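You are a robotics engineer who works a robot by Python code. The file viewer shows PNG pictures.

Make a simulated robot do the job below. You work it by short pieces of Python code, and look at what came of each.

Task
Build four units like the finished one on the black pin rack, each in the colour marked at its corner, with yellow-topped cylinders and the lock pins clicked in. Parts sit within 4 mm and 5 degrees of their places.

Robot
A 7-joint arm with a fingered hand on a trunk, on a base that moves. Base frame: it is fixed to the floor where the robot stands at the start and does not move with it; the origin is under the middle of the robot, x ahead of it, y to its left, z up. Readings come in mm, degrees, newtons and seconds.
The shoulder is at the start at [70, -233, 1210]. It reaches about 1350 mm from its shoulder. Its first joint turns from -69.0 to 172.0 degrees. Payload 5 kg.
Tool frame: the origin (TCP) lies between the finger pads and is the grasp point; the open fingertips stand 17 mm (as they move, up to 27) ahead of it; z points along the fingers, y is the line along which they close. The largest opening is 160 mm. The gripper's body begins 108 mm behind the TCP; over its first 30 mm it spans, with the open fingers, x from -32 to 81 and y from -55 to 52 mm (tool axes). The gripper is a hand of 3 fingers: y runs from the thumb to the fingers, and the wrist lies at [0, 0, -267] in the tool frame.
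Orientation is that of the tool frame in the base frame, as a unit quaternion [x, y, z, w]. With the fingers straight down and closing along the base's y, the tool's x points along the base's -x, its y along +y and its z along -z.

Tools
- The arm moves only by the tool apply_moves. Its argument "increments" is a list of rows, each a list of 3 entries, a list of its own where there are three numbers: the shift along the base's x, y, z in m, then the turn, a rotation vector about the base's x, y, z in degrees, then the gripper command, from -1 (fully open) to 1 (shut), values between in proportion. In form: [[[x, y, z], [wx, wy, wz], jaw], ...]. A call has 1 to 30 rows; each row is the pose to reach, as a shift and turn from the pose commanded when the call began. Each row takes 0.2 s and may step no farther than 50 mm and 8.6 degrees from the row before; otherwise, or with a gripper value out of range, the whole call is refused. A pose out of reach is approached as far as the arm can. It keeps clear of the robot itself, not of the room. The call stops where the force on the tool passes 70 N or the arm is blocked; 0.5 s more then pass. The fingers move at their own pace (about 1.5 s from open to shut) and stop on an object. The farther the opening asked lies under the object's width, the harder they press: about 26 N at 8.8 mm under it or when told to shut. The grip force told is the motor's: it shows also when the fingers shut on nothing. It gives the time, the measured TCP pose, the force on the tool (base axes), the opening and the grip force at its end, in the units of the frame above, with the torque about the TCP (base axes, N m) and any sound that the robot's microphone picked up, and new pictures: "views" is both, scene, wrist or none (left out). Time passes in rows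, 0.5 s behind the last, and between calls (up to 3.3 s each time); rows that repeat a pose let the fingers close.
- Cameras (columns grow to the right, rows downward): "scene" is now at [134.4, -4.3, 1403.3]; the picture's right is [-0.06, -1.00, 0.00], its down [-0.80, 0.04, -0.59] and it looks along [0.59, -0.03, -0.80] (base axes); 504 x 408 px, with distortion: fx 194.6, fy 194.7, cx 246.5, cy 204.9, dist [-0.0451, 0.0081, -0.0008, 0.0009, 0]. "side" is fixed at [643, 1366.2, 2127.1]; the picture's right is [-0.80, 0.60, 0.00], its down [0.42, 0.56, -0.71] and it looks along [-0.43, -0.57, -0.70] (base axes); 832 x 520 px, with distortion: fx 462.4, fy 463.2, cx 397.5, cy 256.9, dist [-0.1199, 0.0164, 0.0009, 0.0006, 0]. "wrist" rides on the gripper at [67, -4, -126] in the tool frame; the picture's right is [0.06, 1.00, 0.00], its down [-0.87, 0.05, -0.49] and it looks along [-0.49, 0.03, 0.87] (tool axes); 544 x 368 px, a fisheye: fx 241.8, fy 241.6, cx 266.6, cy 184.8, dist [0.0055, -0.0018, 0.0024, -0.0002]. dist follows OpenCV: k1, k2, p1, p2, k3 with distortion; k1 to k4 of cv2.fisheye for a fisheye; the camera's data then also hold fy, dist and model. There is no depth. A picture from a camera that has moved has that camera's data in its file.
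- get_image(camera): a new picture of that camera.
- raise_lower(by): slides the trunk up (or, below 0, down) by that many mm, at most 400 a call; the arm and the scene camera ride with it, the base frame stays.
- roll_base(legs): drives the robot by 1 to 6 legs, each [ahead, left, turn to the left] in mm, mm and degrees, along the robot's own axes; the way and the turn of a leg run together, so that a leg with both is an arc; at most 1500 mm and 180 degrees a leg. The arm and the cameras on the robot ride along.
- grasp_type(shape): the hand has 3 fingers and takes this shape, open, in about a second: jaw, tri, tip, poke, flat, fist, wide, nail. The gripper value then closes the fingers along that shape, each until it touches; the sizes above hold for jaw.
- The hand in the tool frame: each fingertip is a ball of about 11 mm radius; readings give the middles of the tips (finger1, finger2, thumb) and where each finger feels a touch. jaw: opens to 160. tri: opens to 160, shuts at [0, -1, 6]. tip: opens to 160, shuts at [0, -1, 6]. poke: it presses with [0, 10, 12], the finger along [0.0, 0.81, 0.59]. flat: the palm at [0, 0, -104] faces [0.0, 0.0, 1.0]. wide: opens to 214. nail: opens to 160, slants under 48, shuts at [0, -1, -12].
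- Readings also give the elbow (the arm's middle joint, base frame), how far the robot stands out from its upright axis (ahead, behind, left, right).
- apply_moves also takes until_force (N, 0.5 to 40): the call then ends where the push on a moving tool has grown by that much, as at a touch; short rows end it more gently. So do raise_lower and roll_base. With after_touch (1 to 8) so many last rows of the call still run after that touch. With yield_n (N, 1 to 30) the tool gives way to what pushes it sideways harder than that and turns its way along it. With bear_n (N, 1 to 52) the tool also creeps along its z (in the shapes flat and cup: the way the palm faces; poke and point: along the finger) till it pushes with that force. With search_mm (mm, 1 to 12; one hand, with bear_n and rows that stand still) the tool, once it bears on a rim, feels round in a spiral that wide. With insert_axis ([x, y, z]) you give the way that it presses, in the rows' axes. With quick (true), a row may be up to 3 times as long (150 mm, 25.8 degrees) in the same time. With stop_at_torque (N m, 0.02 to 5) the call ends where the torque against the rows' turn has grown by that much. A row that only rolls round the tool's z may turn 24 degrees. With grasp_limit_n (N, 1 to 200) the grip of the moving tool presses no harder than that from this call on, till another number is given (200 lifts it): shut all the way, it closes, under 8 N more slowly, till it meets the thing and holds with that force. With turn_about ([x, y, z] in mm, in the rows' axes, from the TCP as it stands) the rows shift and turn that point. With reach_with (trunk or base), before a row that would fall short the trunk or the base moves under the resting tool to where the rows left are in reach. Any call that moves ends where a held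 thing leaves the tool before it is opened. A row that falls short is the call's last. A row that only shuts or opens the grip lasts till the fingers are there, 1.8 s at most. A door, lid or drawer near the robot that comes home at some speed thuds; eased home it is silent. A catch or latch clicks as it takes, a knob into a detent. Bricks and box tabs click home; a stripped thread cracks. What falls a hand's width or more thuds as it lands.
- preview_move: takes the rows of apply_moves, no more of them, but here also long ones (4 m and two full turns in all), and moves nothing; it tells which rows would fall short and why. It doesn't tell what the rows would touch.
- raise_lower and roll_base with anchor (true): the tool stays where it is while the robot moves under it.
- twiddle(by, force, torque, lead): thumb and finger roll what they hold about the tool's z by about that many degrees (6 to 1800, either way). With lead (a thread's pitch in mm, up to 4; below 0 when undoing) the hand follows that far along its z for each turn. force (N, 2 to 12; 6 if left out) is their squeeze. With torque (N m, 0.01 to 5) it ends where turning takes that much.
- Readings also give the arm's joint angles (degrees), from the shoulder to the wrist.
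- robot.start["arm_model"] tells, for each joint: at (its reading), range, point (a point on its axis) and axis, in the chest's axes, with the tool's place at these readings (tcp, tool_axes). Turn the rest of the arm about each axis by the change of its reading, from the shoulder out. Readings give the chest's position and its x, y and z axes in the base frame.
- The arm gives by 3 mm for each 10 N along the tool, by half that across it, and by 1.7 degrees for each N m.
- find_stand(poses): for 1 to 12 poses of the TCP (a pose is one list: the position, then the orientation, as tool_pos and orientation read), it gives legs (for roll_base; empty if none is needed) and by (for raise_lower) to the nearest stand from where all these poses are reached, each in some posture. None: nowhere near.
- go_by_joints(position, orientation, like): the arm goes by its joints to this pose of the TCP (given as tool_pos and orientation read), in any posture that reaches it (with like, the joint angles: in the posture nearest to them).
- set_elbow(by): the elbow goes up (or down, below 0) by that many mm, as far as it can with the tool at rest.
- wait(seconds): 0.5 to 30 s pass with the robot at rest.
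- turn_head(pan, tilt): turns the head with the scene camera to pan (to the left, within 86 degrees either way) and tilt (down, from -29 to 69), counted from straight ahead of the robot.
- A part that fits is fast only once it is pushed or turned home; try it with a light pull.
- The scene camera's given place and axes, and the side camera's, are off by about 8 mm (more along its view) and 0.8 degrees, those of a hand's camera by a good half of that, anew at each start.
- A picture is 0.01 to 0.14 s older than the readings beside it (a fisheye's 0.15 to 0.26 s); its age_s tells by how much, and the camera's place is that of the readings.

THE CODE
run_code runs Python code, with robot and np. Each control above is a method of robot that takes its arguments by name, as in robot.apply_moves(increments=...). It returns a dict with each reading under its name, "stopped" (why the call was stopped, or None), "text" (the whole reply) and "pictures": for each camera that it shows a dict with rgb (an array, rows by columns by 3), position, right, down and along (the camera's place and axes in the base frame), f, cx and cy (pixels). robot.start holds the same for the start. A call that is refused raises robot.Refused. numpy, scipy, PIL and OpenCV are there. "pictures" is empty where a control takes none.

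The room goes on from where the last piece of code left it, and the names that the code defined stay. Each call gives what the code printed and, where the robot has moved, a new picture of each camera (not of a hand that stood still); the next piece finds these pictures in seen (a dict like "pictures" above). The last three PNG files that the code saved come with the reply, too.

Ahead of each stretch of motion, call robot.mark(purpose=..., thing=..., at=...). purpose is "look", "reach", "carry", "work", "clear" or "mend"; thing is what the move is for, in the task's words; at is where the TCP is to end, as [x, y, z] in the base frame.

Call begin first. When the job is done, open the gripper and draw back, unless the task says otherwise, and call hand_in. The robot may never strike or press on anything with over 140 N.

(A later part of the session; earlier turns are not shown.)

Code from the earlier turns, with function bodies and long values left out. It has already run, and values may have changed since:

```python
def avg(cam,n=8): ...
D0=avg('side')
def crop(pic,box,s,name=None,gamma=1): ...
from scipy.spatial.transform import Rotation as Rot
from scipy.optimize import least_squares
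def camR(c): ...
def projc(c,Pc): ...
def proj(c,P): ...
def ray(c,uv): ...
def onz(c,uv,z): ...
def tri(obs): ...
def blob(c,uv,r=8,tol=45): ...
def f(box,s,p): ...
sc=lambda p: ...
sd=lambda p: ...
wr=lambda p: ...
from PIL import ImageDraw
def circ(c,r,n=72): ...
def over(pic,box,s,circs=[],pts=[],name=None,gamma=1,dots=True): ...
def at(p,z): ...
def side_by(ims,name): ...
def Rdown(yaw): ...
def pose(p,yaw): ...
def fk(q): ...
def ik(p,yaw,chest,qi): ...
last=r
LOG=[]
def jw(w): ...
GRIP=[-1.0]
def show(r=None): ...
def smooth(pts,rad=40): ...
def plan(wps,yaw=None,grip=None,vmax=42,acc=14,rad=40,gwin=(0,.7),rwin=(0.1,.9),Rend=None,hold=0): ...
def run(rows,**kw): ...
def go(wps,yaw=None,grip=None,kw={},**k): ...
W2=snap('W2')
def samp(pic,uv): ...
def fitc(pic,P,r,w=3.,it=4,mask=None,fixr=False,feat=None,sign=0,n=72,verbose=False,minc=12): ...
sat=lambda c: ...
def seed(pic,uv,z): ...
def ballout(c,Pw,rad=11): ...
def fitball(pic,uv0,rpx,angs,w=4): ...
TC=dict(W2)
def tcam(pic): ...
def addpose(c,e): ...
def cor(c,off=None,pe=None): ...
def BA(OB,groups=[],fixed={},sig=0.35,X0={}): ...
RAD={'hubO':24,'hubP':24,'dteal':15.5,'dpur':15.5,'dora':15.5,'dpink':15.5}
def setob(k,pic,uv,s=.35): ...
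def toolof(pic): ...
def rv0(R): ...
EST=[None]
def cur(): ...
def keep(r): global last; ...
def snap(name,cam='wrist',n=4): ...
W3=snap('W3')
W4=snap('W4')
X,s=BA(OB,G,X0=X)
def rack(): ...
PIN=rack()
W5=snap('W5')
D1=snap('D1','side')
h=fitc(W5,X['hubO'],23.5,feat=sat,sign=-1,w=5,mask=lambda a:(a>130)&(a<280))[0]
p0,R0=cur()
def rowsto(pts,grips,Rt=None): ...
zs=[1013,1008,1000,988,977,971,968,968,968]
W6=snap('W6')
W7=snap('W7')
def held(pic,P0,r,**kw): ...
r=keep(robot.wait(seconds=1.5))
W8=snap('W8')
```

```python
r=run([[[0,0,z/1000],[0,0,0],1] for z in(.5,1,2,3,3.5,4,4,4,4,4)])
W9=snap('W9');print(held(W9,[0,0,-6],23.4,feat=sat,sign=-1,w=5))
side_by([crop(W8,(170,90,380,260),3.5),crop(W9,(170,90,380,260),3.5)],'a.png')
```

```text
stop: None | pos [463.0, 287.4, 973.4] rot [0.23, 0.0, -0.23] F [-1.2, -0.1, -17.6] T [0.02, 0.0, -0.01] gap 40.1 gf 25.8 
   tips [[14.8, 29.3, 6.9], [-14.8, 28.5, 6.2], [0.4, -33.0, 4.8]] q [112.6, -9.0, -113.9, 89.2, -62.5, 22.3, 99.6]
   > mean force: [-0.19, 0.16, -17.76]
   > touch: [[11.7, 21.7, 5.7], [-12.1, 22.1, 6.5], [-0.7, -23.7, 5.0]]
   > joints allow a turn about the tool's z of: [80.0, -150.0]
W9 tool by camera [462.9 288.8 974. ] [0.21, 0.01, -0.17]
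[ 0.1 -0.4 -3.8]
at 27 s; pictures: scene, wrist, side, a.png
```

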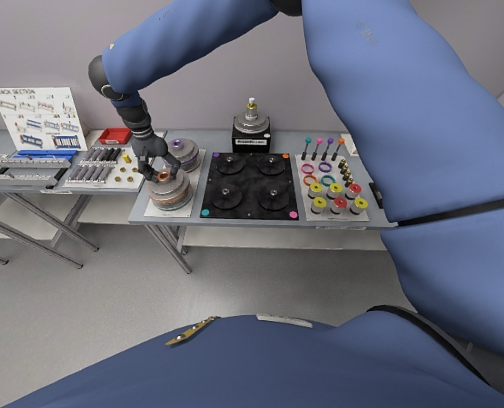

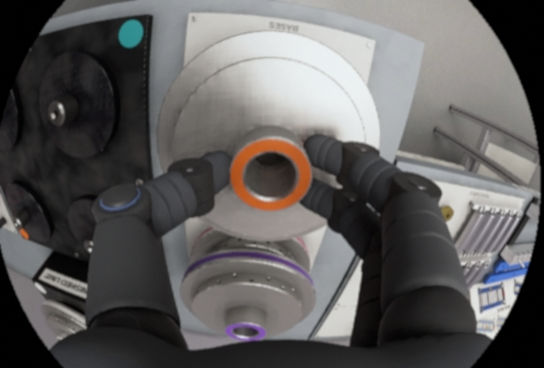

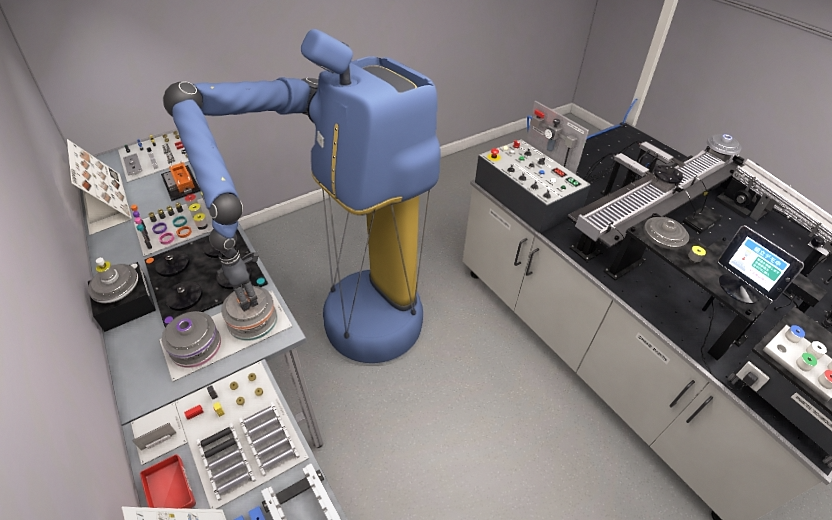

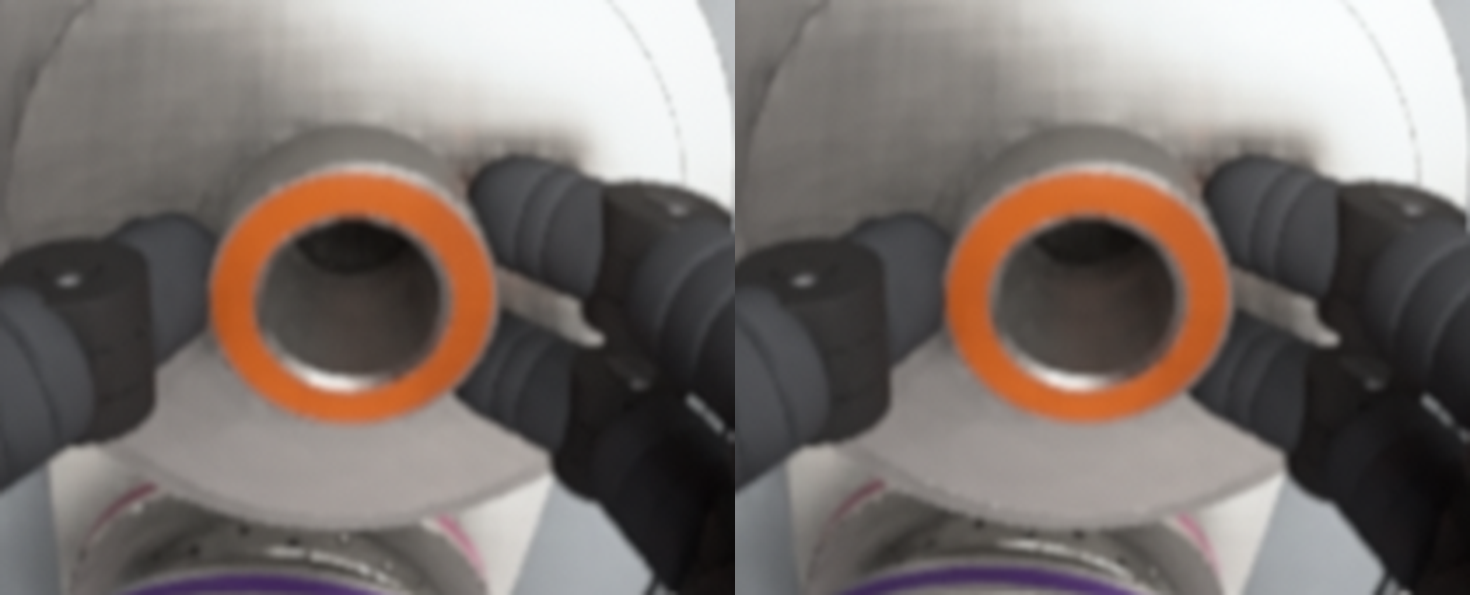

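```python
def gentle(wps,n=30,rad=80,grip=None,Rt=None,prof=None):
    p0,R0=cur();P=smooth([p0]+list(wps),rad);s=np.r_[0,np.cumsum(np.linalg.norm(np.diff(P,axis=0),axis=1))]
    u=(np.arange(n)+.5)/n;v=np.sin(np.pi/2*np.clip(np.minimum(u,1-u)/.35,0,1))**2+.02;ss=np.cumsum(v)/v.sum()
    rv=((Rt if Rt is not None else Rdown(0))*R0.inv()).as_rotvec(degrees=True);g=GRIP[0] if grip is None else grip
    return [[((np.array([np.interp(k*s[-1],s,P[:,j]) for j in range(3)])-p0)/1000).tolist(),(rv*k).tolist(),g] for k in ss]
t=PIN['orange']+[0,.4]
robot.mark(purpose="carry",thing="orange disc",at=[t[0],t[1],930])
p0=cur()[0]
rows=gentle([(p0[0]+3,p0[1]-40,979),(490,130,980),(t[0],t[1],979)])
print(robot.preview_move(increments=rows)['text'])
r=run(rows)
W10=snap('W10');print(held(W10,[0,0,-4],23.4,feat=sat,sign=-1,w=5));crop(W10,(0,0,544,368),2.5,'a.png')
```

```text
every row is in reach
fingertips at the last pose, as now bent (base frame): [[596.0, -120.0, 977.0], [626.0, -120.0, 978.0], [611.0, -182.0, 979.0]]
stop: stopped in row 9: the held thing left the tool; the commanded pose is now the measured one | pos [472.4, 229.6, 984.9] rot [0.23, 0.0, -0.23] F [0.0, 0.2, 0.5] T [-0.09, -0.04, -0.05] gap 6.5 gf 0.0 
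   tips [[15.1, 12.2, 6.2], [-15.2, 12.7, 5.8], [0.2, -16.0, 5.1]] q [113.3, -3.2, -114.0, 94.1, -63.0, 21.1, 97.9]
   > joints allow a turn about the tool's z of: [80.0, -190.0]
   > stopped in row 9: the held thing left the tool; the commanded pose is now the measured one
W10 tool by camera [472.2 230.7 985.2] [0.21, 0.04, -0.28]
Traceback (most recent call last):
  File "code23", line 13, in <module>
    W10=snap('W10');print(held(W10,[0,0,-4],23.4,feat=sat,sign=-1,w=5));crop(W10,(0,0,544,368),2.5,'a.png')
                          ~~~~^^^^^^^^^^^^^^^^^^^^^^^^^^^^^^^^^^^^^^^^
  File "code21", line 5, in held
    P,rr,uv=fitc(t,P0,r,**kw)
            ~~~~^^^^^^^^^^^^^
  File "code12", line 26, in fitc
    E=np.array(E);Q=onz(c,E,P[2])[:,:2];Wt=np.sqrt(np.array(Wt)/np.median(Wt)).clip(0,1.2)
                    ~~~~~~~~~~~~~^^^^^^
IndexError: too many indices for array: array is 1-dimensional, but 2 were indexed
at 29 s; pictures: scene, wrist, side
```

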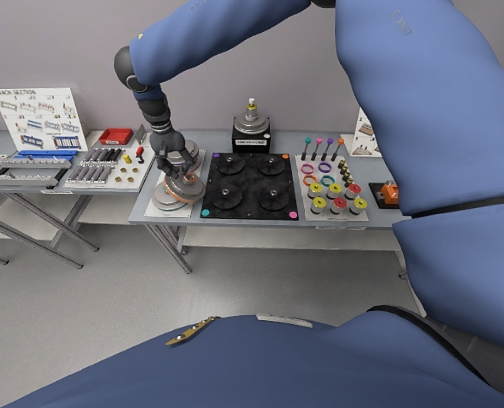

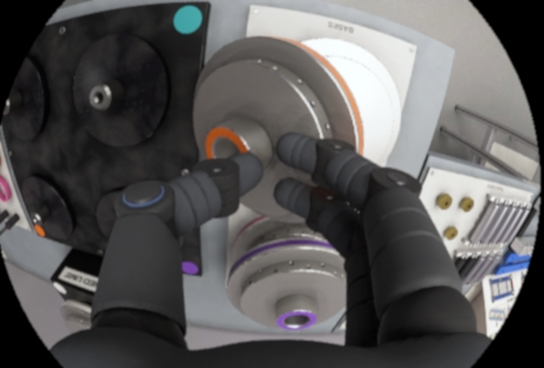

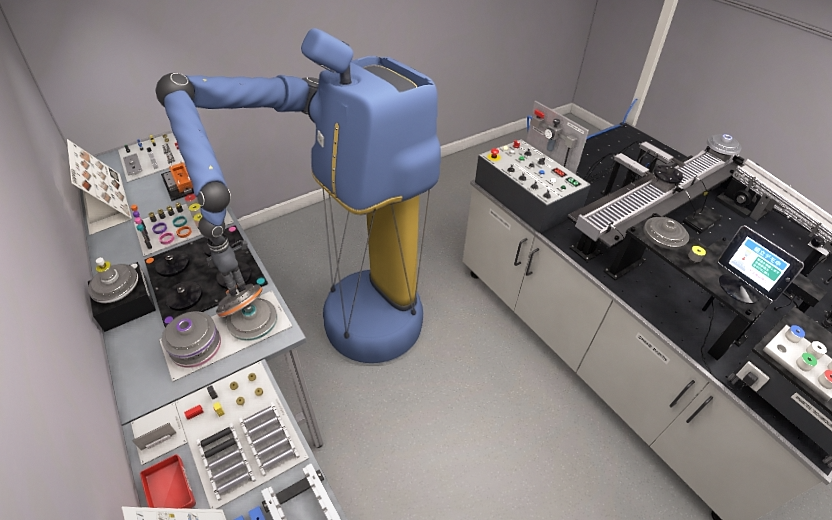

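```python
print(last['text'])
W10=snap('W10',n=6);D2=snap('D2','side',8);S2=snap('S2','scene',8)
crop(W10,(150,10,430,260),4.5,'a.png');crop(D2,(200,265,295,355),11,'b.png');crop(S2,(140,150,225,225),12,'c.png')
```

```text
clock: 28.7
tool_pos: [472.4, 229.6, 984.9]
orientation: [0.002, 1.0, 0.002, 0.0]
force: [0.0, 0.2, 0.5]
torque: [-0.09, -0.04, -0.05]
finger_gap: 6.5
grasp_force: 0.0
shape: jaw
fingertips: [[15.1, 12.2, 6.2], [-15.2, 12.7, 5.8], [0.2, -16.0, 5.1]]
joint angles: [113.3, -3.2, -114.0, 94.1, -63.0, 21.1, 97.9]
elbow: [378.6, -162.9, 1508.8]
joints allow a turn about the tool's z of: [80.0, -190.0]
trunk travel left (down, up): [-692.0, 248.0]
robot x, y, heading: [-213.7, 1.8, 0.3]
stands out: [738.0, 280.0, 292.0, 306.0]
chest position: [-204.8, 0.9, 1301.3]
chest axes: [[1.0, 0.0049, -0.0048], [-0.0049, 1.0, -0.0003], [0.0048, 0.0004, 1.0]]
head pan, tilt: [-3.2, 53.4]
stopped in row 9: the held thing left the tool; the commanded pose is now the measured one
W10 tool by camera [472.2 230.7 985.2] [0.21, 0.04, -0.28]
at 29 s; pictures: a.png, b.png, c.png
```

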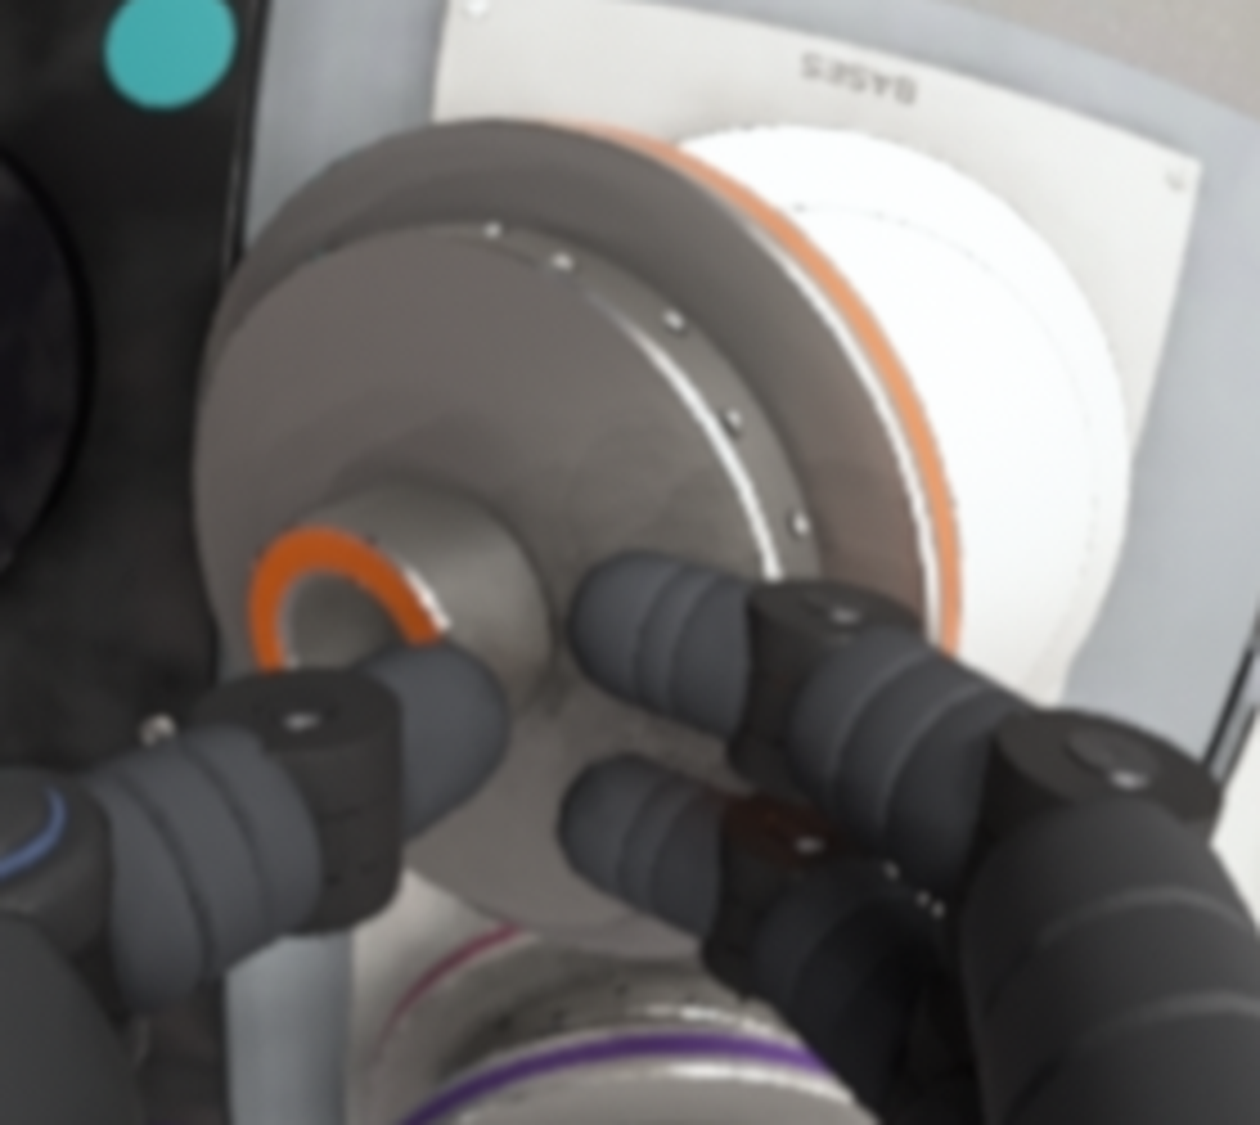

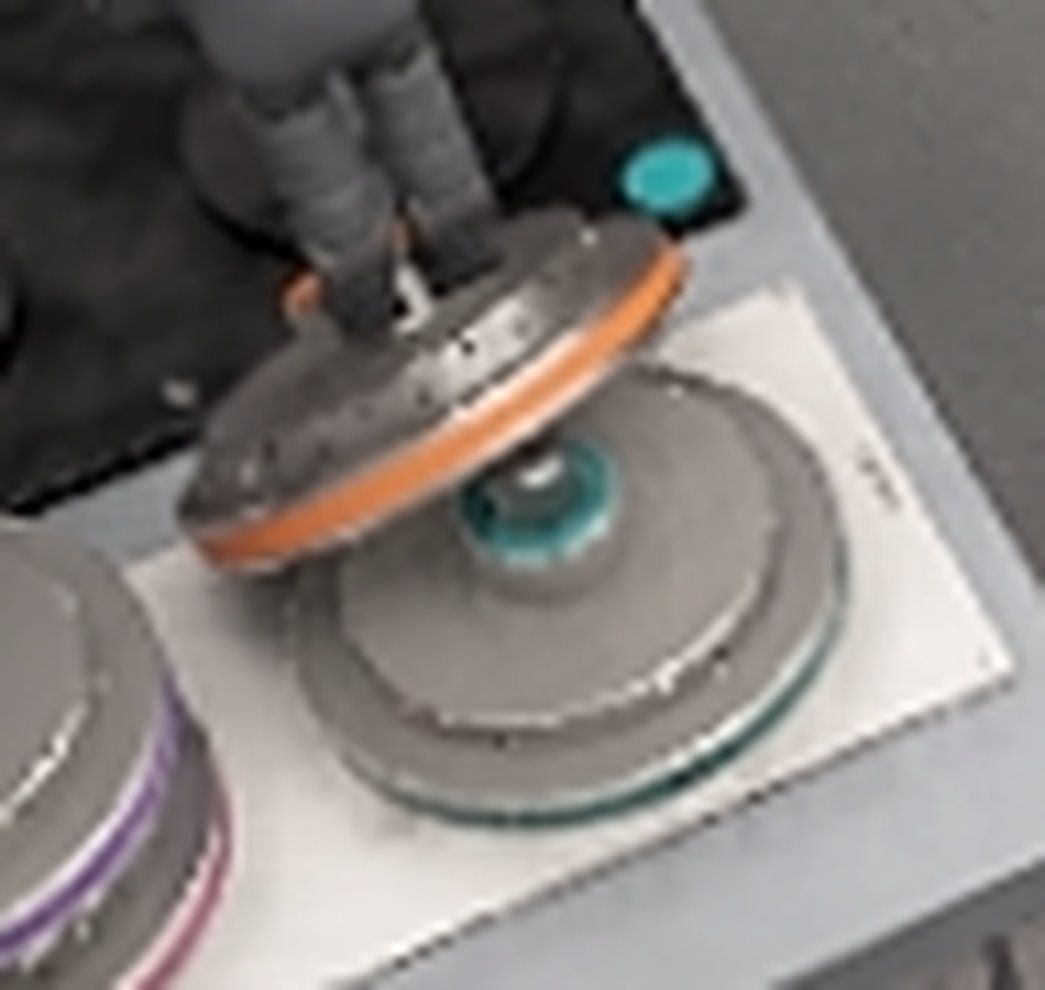

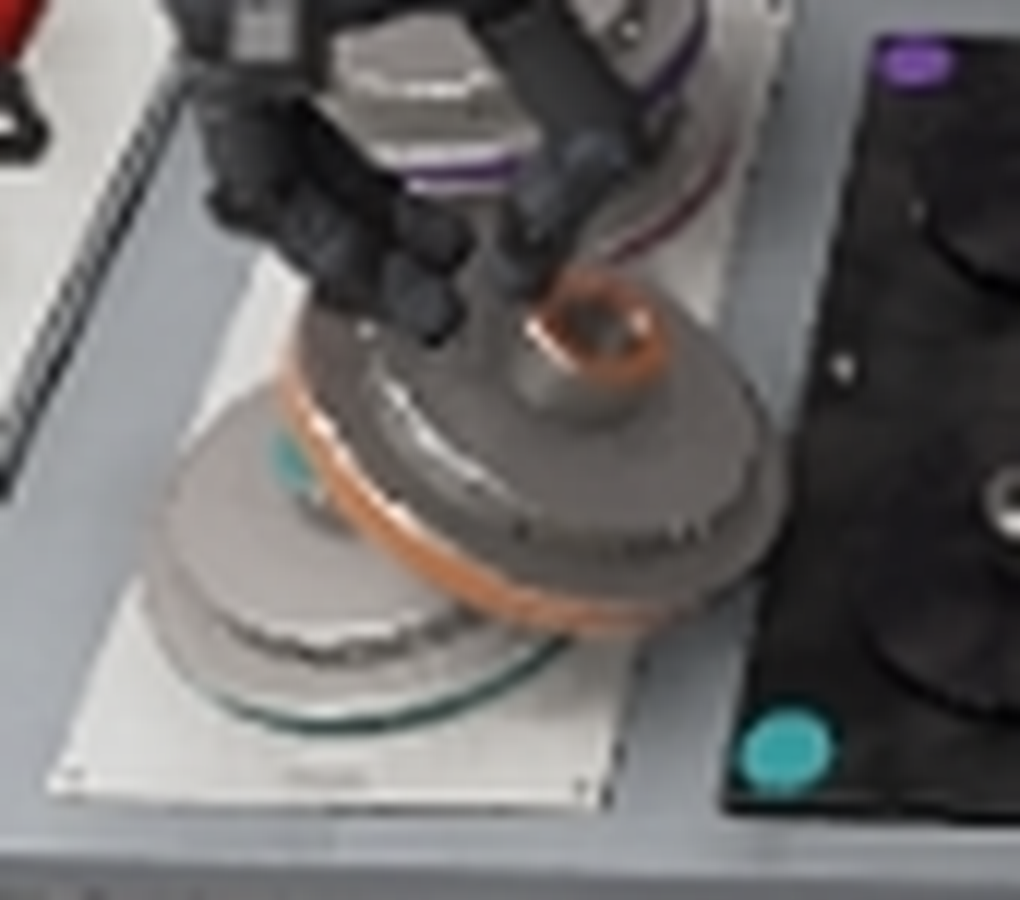

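```python
h=np.array([463.3,289.5,0])
cs=[(at(h,933),13),(at(h,915),14)]
side_by([over(W2,(240,118,296,174),9,cs,gamma=.6),over(W3,(244,146,300,202),9,cs,gamma=.6),over(W9,(243,144,299,200),9,cs,gamma=.6)],'a.png')
side_by([crop(D2,(234,295,264,325),24,gamma=.7),over(D2,(234,295,264,325),24,[(at(h,915),24),(at(h,933),13)],gamma=.7)],'b.png')
```

```text
at 29 s; pictures: a.png, b.png
```

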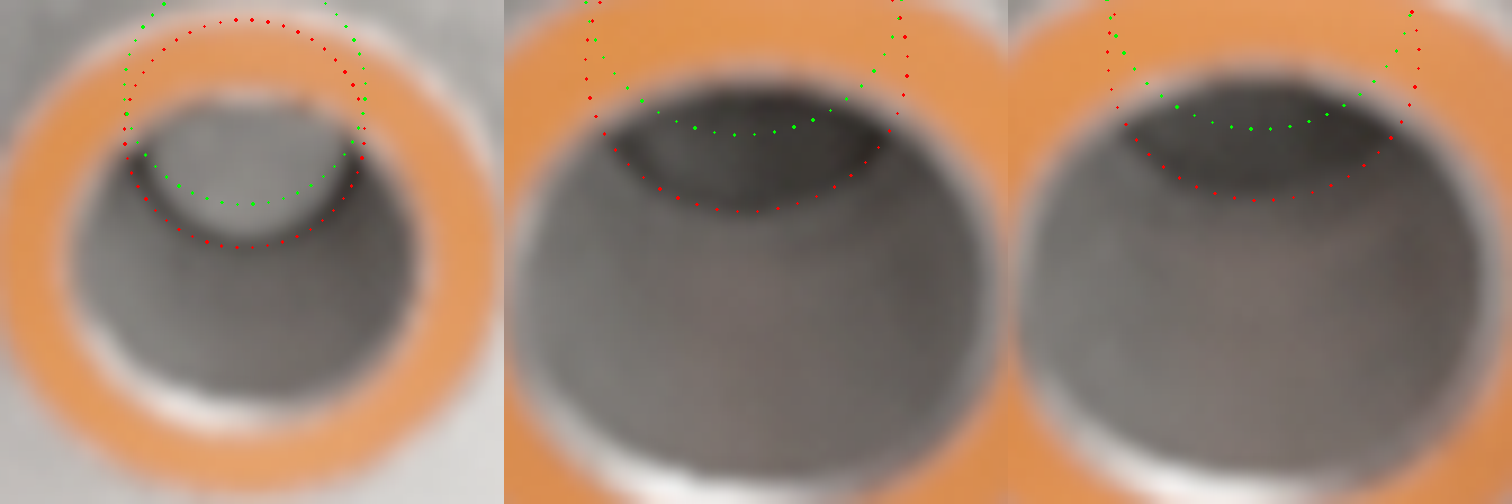

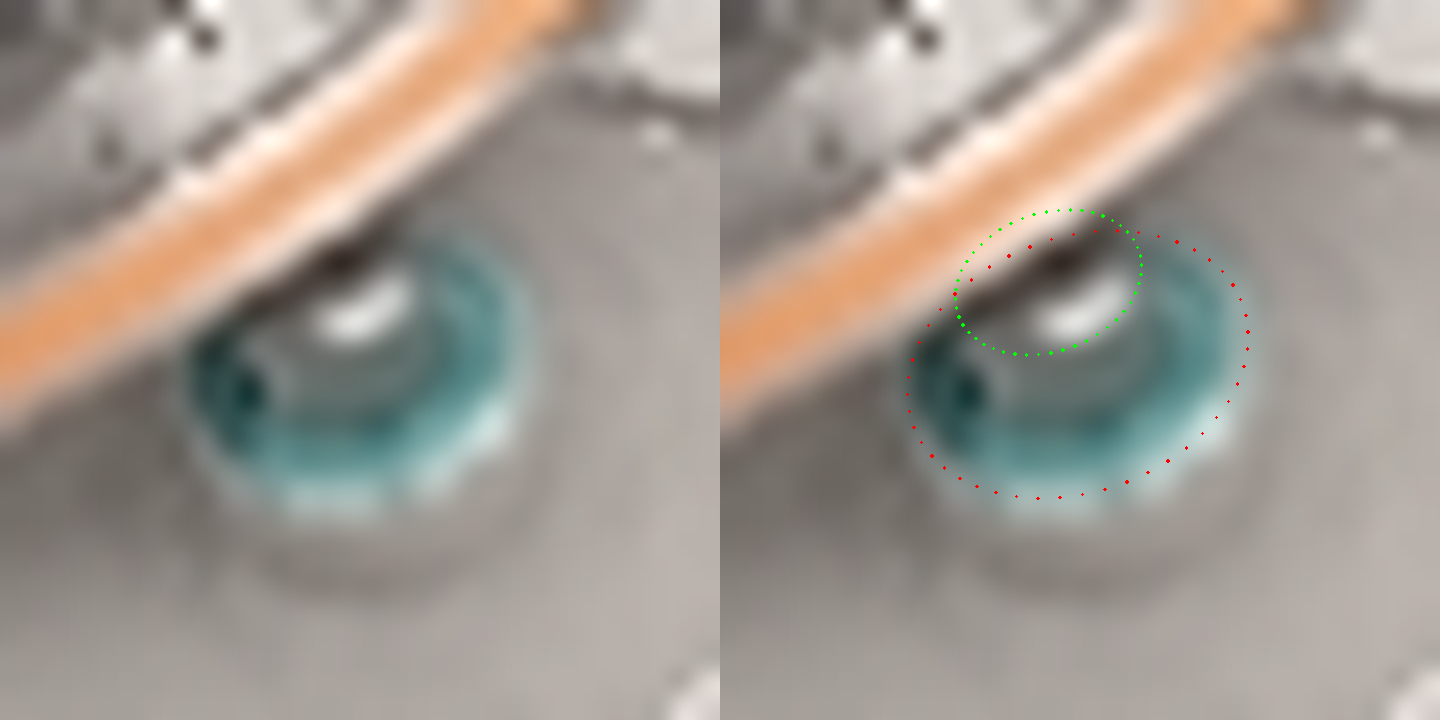

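```python
def basis(n):
    n=np.array(n,float);n/=np.linalg.norm(n);a=np.array([1.,0,0])-n*n[0];a/=np.linalg.norm(a);return a,np.cross(n,a),n
def circ3(C,n,r,dz=0,k=60):
    a,b,n=basis(n);t=np.linspace(0,2*np.pi,k,endpoint=False);return C+n*dz+r*(np.cos(t)[:,None]*a+np.sin(t)[:,None]*b)
def over3(pic,box,s,curves,gamma=1):
    im=crop(pic,box,s,gamma=gamma).convert('RGB');d=ImageDraw.Draw(im);c=cor(pic);cols=['red','lime','cyan','yellow','magenta','blue','white']
    for i,cv in enumerate(curves):
        for u,v in (proj(c,cv)-box[:2]+.5)*s-.5: d.ellipse([u-1.3,v-1.3,u+1.3,v+1.3],fill=cols[i%7])
    return im
w=lambda p:f((150,10),4.5,p);sdd=lambda p:f((200,265),11,p);scc=lambda p:f((140,150),12,p)
pts=[(W10,0,23.4,[w(p) for p in[(258,668),(250,610),(262,560),(310,527),(360,538),(410,580),(445,635)]]),
(W10,-22,67,[w(p) for p in[(200,420),(240,320),(330,252),(430,232)]]),
(W10,-23,66.5,[w(p) for p in[(620,318),(680,380),(740,470),(772,565)]]),
(W10,-22,24.5,[w(p) for p in[(470,495),(530,560),(550,630)]]),
(W10,-56,86,[w(p) for p in[(600,122),(700,160),(800,235),(880,330),(940,450),(962,600)]]),
(D2,-51,86,[sdd(p) for p in[(205,555),(300,522),(400,472),(500,412),(600,338),(675,262)]]),
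(S2,-51,86,[scc(p) for p in[(290,390),(330,475),(420,555),(510,603),(600,620)]]),
(S2,0,19.5,[scc(p) for p in[(535,310),(570,280),(630,295),(655,340),(620,372),(565,355)]])]
def dres(x):
    C=x[:3];n=[x[3],x[4],1];r=[]
    for pic,dz,R_,uvs in pts:
        cv=proj(cor(pic),circ3(C,n,R_,dz,1440))
        r+=[np.min(np.linalg.norm(cv-u,axis=1))*(1 if pic is W10 else 1.5) for u in uvs]
    return np.array(r)
s=least_squares(dres,[472,200,960,.05,-.5],diff_step=None,x_scale=[1,1,1,.01,.01],loss='soft_l1',jac='3-point');print(s.x,s.x[3:]*100,s.fun)
Cd=s.x[:3];nd=basis([s.x[3],s.x[4],1])[2];print(Cd,nd*100,np.degrees(np.arccos(nd[2])))
cv=[circ3(Cd,nd,23.4),circ3(Cd,nd,24.5,-22),circ3(Cd,nd,67,-22),circ3(Cd,nd,86,-44),circ3(Cd,nd,86,-58.5)]
over3(W10,(150,10,430,260),4,cv).save('a.png');side_by([over3(D2,(200,265,295,355),9,cv),over3(S2,(140,150,225,225),10,cv)],'b.png')
b=circ3(Cd,nd,86,-58.5,360);print('lowest',b[b[:,2].argmin()],'highest',b[b[:,2].argmax()],'COM',Cd-39*nd,'bottom centre',Cd-58.5*nd)
```

```text
[476.9 198.8 950.8   0.1  -0.7] [  8.5 -69.2] [0.1 0.2 0.2 0.3 0.3 0.2 0.3 0.6 0.6 0.1 0.7 0.2 0.1 0.7 0.2 2.  2.1 1.4 1.5 0.1 1.5 1.7 1.1 1.2 0.8 1.  1.8 2.4 2.8 0.  0.5 0.8 1.4 0.9 0.9 0.7 0.
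 0.6 0.1 0.1 0.5]
[476.9 198.8 950.8] [  7.  -56.8  82. ] 34.878453927032055
lowest [481.8 162.  853.6] highest [463.8 302.  952. ] COM [474.2 220.9 918.8] bottom centre [472.8 232.  902.8]
at 29 s; pictures: a.png, b.png
```

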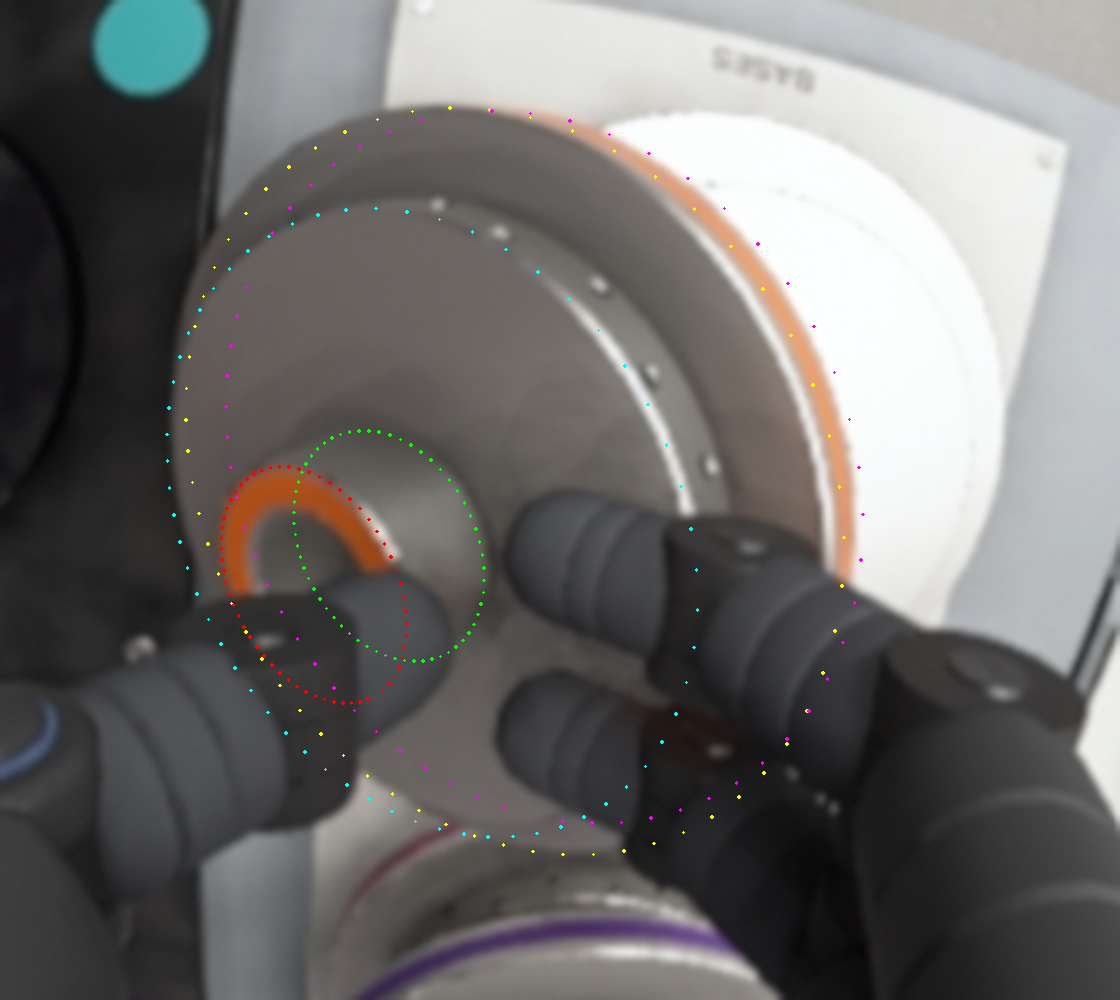

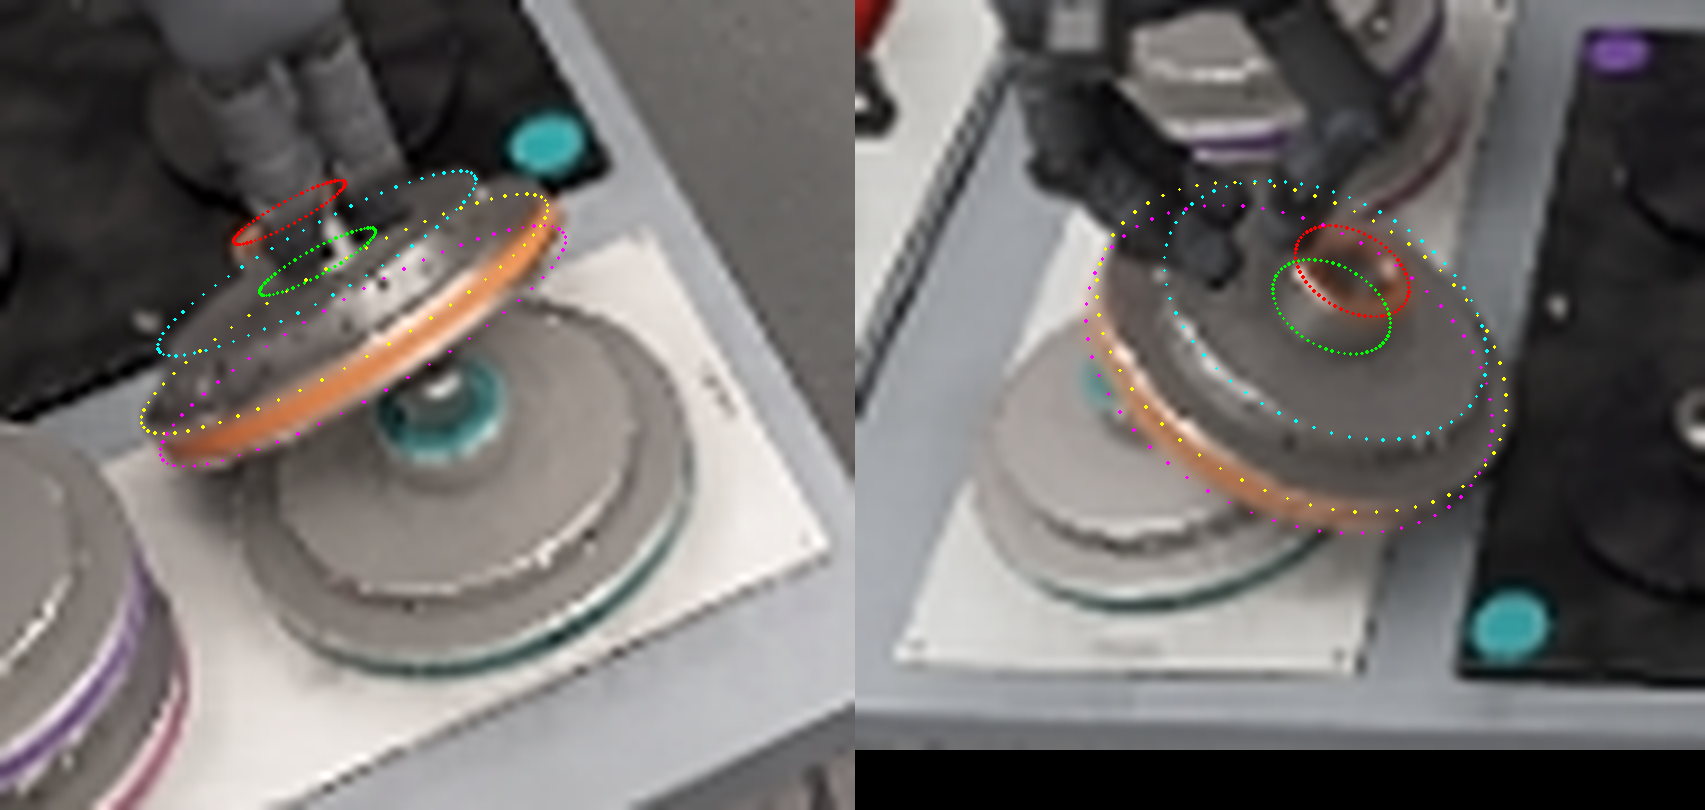

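```python
def Rn(n,yaw=0):
    n=np.array(n,float)/np.linalg.norm(n);ax=np.cross([0,0,1],n);s=np.linalg.norm(ax)
    return (Rot.from_rotvec(ax/s*np.arctan2(s,n[2])) if s>1e-9 else Rot.identity())*Rdown(yaw)
GRIP[0]=jw(7)
rows=plan([(473,222,1015),Cd+nd*58,Cd+nd*30],Rend=Rn(nd),grip=jw(74),vmax=16,acc=7,rad=20,gwin=(.25,.7),rwin=(.1,.75))
def discdist(P,C,n):
    d=P-C;z=d@n;r=np.linalg.norm(d-z*n)
    return min(np.hypot(max(r-R_,0),max(z-top,0)) for R_,top in((24.5,0),(67,-22),(86,-42)))
p0,R0=cur()
for row in rows:
    p=p0+np.array(row[0])*1000;R=Rot.from_rotvec(row[1],degrees=True)*R0;hw=(1-row[2])*40+11
    print(p,round(np.linalg.norm(row[1])),[round(discdist(p+R.apply(t),Cd,nd)-11) for t in([15,hw,6],[-15,hw,6],[0,-hw,6])])
print(robot.preview_move(increments=rows)['text'])
```

```text
[472.3 229.6 988.9] 0 [10, 12, 7]
[472.6 226.7 998.9] 2 [20, 23, 17]
[ 473.6  217.9 1010. ] 10 [35, 35, 29]
[ 475.6  203.4 1009.5] 17 [40, 39, 37]
[ 477.6  189.3 1005.3] 25 [43, 42, 40]
[479.6 175.7 999.9] 33 [47, 46, 40]
[480.  173.7 987.1] 35 [35, 35, 34]
[479.3 179.5 978.6] 35 [27, 27, 25]
[479.  181.8 975.4] 35 [24, 24, 23]
every row is in reach
fingertips at the last pose, as now bent (base frame): [[464.0, 191.0, 978.0], [494.0, 193.0, 976.0], [479.0, 170.0, 963.0]]
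at 29 s; pictures: scene, wrist, side
```

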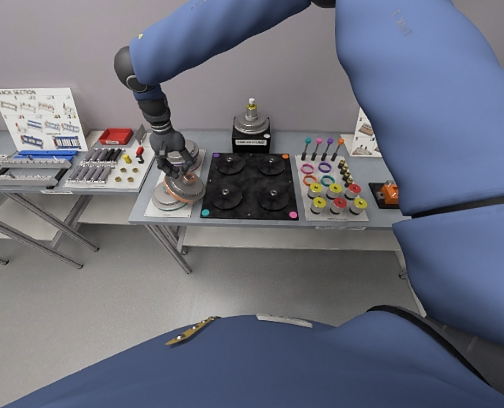

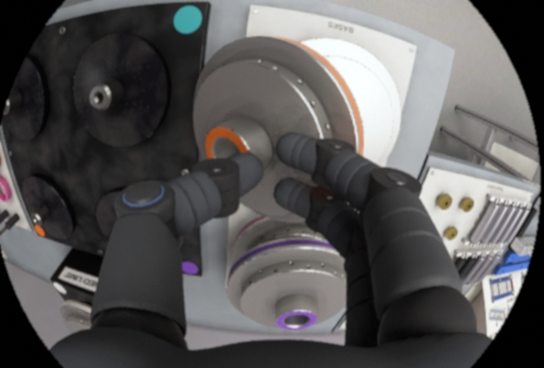

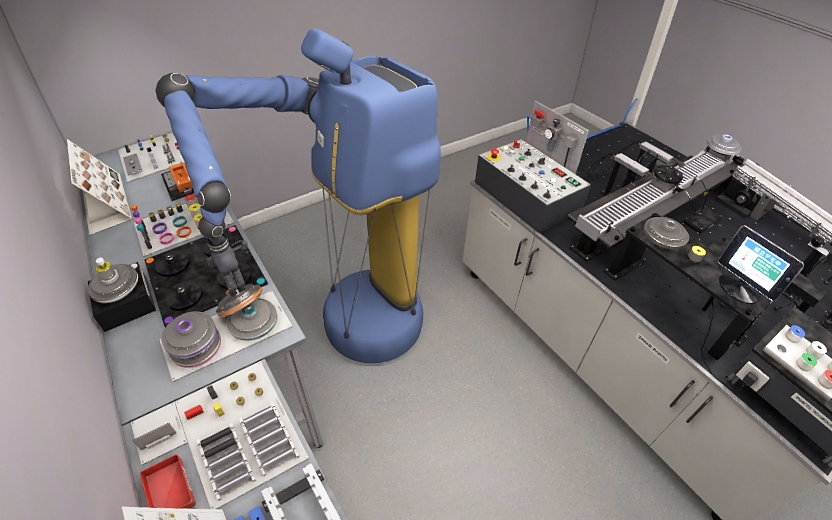

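```python
robot.mark(purpose="mend",thing="orange disc",at=(Cd-6*nd).tolist())
rows=plan([(473,220,1005),Cd+nd*48,Cd+nd*28],Rend=Rn(nd),grip=jw(74),vmax=12,acc=6,rad=20,gwin=(.25,.7),rwin=(.1,.75),hold=1)
r=run(rows)
W11=snap('W11')
def tpic(pic):
    t=dict(TC);t['rgb']=pic['rgb'];return t
hb=held(W11,[0,0,28],23.4,feat=sat,sign=-1,w=7);print('hub',hb)
over3(tpic(W11),(130,10,420,280),4,[circ3(hb,[0,0,-1],23.4),circ3(hb,[0,0,-1],67,-22),circ3(hb,[0,0,-1],86,-43)]).save('a.png')
```

```text
stop: None | pos [480.0, 179.7, 975.7] rot [34.68, 3.96, -0.23] F [0.3, -0.5, 0.3] T [0.04, -0.02, 0.0] gap 73.3 gf 0.1 
   tips [[15.1, 47.7, 7.2], [-14.2, 46.9, 5.4], [0.4, -49.0, 5.2]] q [101.1, 23.2, -108.7, 107.4, -38.8, 11.5, 89.1]
   > joints allow a turn about the tool's z of: [90.0, -270.0]
W11 tool by camera [479.7 181.  974.3] [34.68, 3.92, -0.28]
hub [-1.4 -2.1 33.2]
at 31 s; pictures: scene, wrist, side, a.png
```

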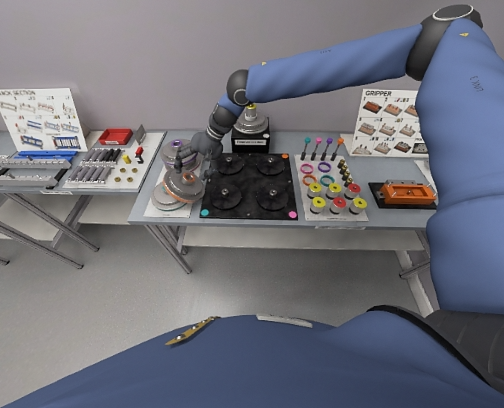

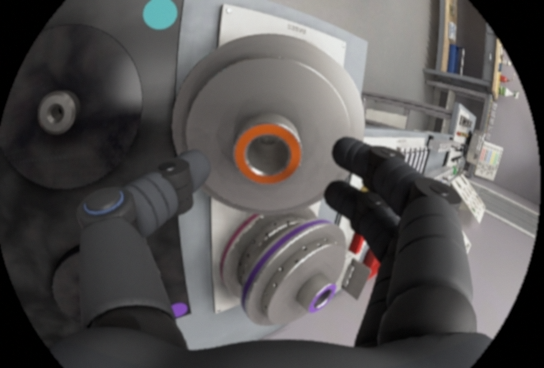

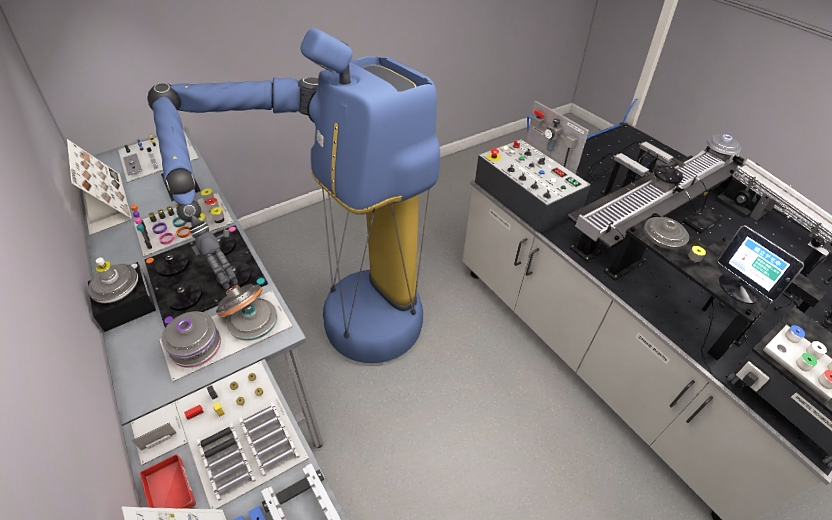

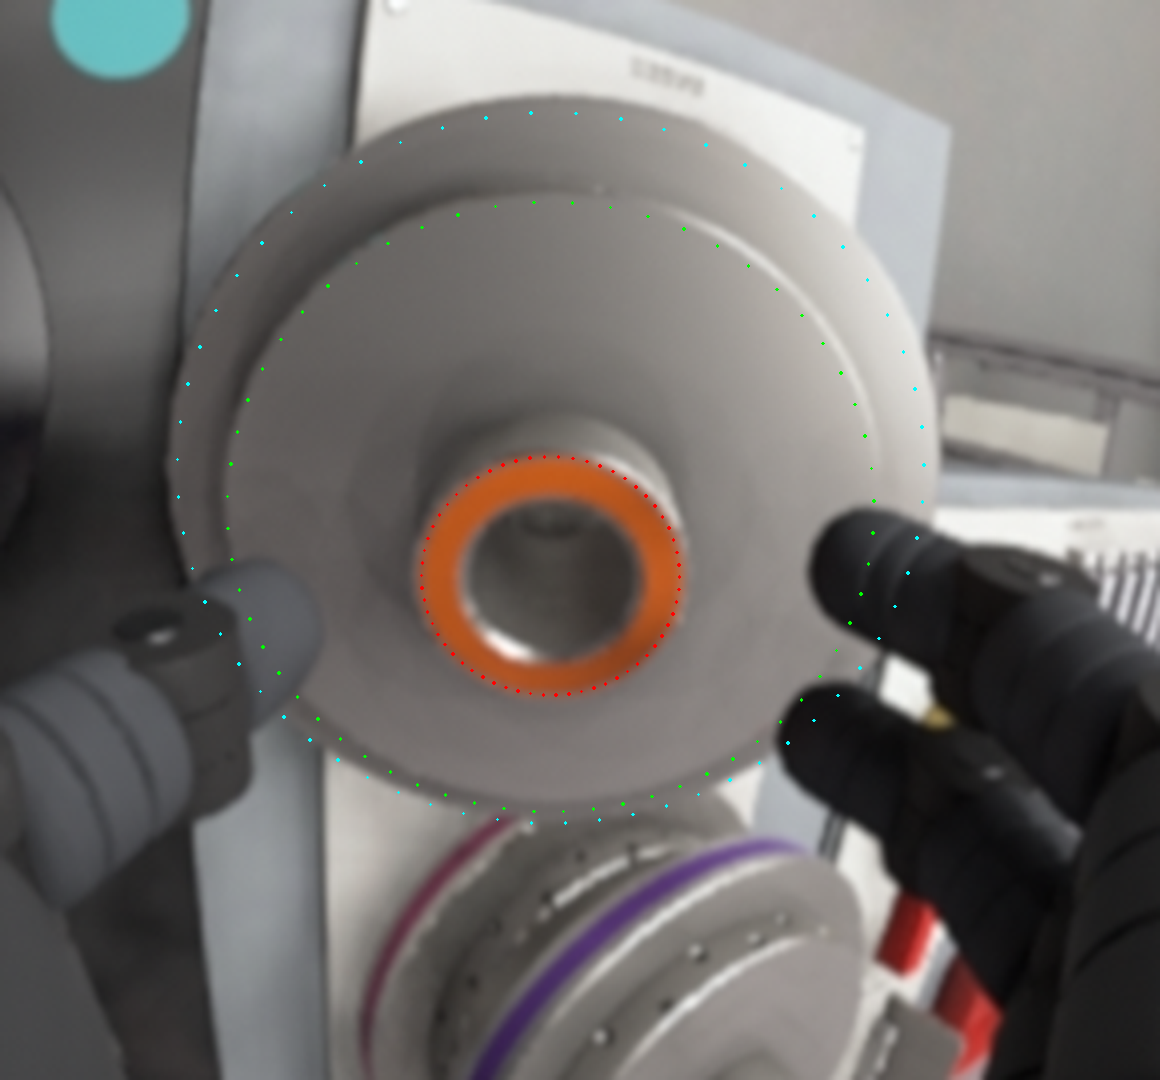

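```python
def edgepts(pic,c,C,n,r,dz,angs,w,feat=None,sign=0,minc=5):
    a,b,nn=basis(n);th=np.radians(angs);d=np.cos(th)[:,None]*a+np.sin(th)[:,None]*b;tg=-np.sin(th)[:,None]*a+np.cos(th)[:,None]*b
    P=C+nn*dz;uv=proj(c,P+r*d);t=proj(c,P+r*d+.1*tg)-uv;t/=np.linalg.norm(t,axis=1)[:,None];nr=np.c_[t[:,1],-t[:,0]]
    nr*=np.sign((nr*(proj(c,P+(r+.1)*d)-uv)).sum(1))[:,None];ts=np.arange(-w,w+.01,.25);out=[]
    for an,p,q in zip(angs,uv,nr):
        col=samp(pic,p+ts[:,None]*q)
        if feat is None: g=np.linalg.norm(np.gradient(col,axis=0),axis=1)
        else: g=np.gradient(feat(col));g=np.abs(g) if sign==0 else np.maximum(g*sign,0)
        g=np.convolve(g,np.ones(5)/5,'same');k=g.argmax();gg=np.maximum(g-.55*g[k],0);lo=hi=k
        while lo>0 and gg[lo-1]>0: lo-=1
        while hi<len(g)-1 and gg[hi+1]>0: hi+=1
        if g[k]*4<minc or k<2 or k>len(g)-3: continue
        out.append((an,*(p+q*(gg[lo:hi+1]@ts[lo:hi+1])/gg[lo:hi+1].sum()),*q))
    return np.array(out).reshape(-1,5)
def eres(c,C,n,r,dz,E):
    a,b,nn=basis(n);th=np.radians(E[:,0]);uv=proj(c,C+nn*dz+r*(np.cos(th)[:,None]*a+np.sin(th)[:,None]*b));return ((uv-E[:,1:3])*E[:,3:5]).sum(1)
chroma=lambda c:(c.max(1)-c.min(1))
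ALL=np.arange(0,360,5.)
# edges of a disc: name, radius, depth under hub top, angles (tool frame), feature, sign
DE=[['out',23.4,0,ALL,chroma,-1],['in',15.7,0,ALL,chroma,1],['fl',86.5,-42,np.arange(-80,81,3.),None,0]]
ct=cor(TC)
def fitshape(pic,C,DE,n=(0,0,-1),free_n=True,ws=(6,3,2.5),prior=None):
    x=np.r_[C,n[0],n[1]].astype(float)
    for w_ in ws:
        Es=[edgepts(pic,ct,x[:3],[x[3],x[4],-1],e[1],e[2],e[3],w_,e[4],e[5]) for e in DE]
        def rs(y):
            r=[eres(ct,y[:3],[y[3],y[4],-1],e[1],e[2],E) for e,E in zip(DE,Es) if len(E)]
            r.append((y[3:]-n[:2])*(0 if free_n else 1e3))
            if prior is not None: r.append([(y[2]-prior[0])*prior[1]])
            return np.concatenate(r)
        s=least_squares(rs,x,loss='cauchy',f_scale=.3,x_scale=[1,1,1,.01,.01]);x=s.x
    return x[:3],x[3:],np.median(abs(s.fun)),[len(E) for E in Es]
# calibrate dims on level views with known relative heights
views=[(W2,57.5),(W3,-6.),(W6,-6.2),(W9,-4.)]
xs=[np.array([-4,-2.5,57.5]),np.array([-.6,.3,-6]),np.array([0,-.9,-6.2]),np.array([0,-.4,-4])]
y=np.r_[23.4,15.7,86.5,-42,np.concatenate(xs)]
nt=[toolof(p)[1].inv().apply([0,0,1]) for p,_ in views]
for w_ in(6,3,2.5):
    rr=[(y[0],0),(y[1],0),(y[2],y[3])]
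    Es=[[edgepts(p,ct,y[4+3*i:7+3*i],nt[i],*rr[j],e[3],w_,e[4],e[5]) for j,e in enumerate(DE)] for i,(p,_) in enumerate(views)]
    def rs(y):
        rr=[(y[0],0),(y[1],0),(y[2],y[3])]
        return np.concatenate([eres(ct,y[4+3*i:7+3*i],nt[i],*rr[j],Es[i][j]) for i in range(4) for j in range(3) if len(Es[i][j])]+[[(y[6]-y[9]-63.8)*.5]])
    s=least_squares(rs,y,loss='cauchy',f_scale=.3);y=s.x
np.set_printoptions(precision=2);print(y,np.median(abs(s.fun)))
DE[0][1],DE[1][1],DE[2][1],DE[2][2]=y[:4]
for p,C in((W3,xs[1]),(W9,xs[3]),(W11,[0,-2,30])):
    C,n,m,k=fitshape(p,C,DE);print(C,np.degrees(n),m,k)
np.set_printoptions(precision=1)
```

```text
[ 23.39  16.77  85.17 -37.71  -4.42  -2.34  57.87  -0.54   0.34  -5.93   0.02  -0.87  -5.84   0.06  -0.39  -3.8 ] 0.10358519157416758
[-0.51  0.35 -6.  ] [-0.23  0.3 ] 0.07867425349602558 [72, 72, 54]
[ 0.09 -0.33 -3.84] [0.11 1.1 ] 0.11350324254668964 [72, 72, 54]
[-0.49 -2.12 30.46] [-3.73 -0.39] 0.09445868423064509 [72, 72, 54]
at 31 s; pictures: none, as the robot has not moved
```

```python
p0,R0=cur();Cw=p0+R0.apply(C);nw=R0.apply([n[0]*.85,n[1],-1]);nw/=np.linalg.norm(nw);print(Cw,nw*100)
Rg=Rn(nw);pg=Cw-5.3*nw+Rg.apply([0,.6,0])
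robot.mark(purpose="mend",thing="orange disc",at=pg.tolist())
r=run(rowsto([pg+nw*d for d in(26,14,6,2,0,0)],jw(68),Rg),until_force=2.5)
W12=snap('W12');C,n,m,k=fitshape(W12,[0,0,-5],DE);print(C,np.degrees(n),m,k)
```

```text
[478.3 196.6 948.1] [ 11.8 -57.3  81.1]
stop: stopped in row 6: the force on the tool changed by as much as was asked; the commanded pose now lies on the row's line, as far along as the tool got | pos [476.5, 199.3, 942.6] rot [34.82, 7.45, 0.58] F [0.1, -0.3, 0.2] T [-0.01, -0.01, -0.02] gap 67.8 gf 0.0 
   tips [[14.3, 43.8, 6.5], [-15.0, 43.7, 6.4], [0.6, -46.2, 5.4]] q [98.4, 20.8, -109.2, 103.9, -38.1, 14.2, 87.6]
   > joints allow a turn about the tool's z of: [90.0, -280.0]
   > stopped in row 6: the force on the tool changed by as much as was asked; the commanded pose now lies on the row's line, as far along as the tool got
W12 tool by camera [477.1 199.4 942.6] [34.86, 7.43, 0.44]
[-0.3  0.1 -6.2] [0.2 0.1] 0.08613522813357616 [72, 72, 54]
at 34 s; pictures: scene, wrist, side
```

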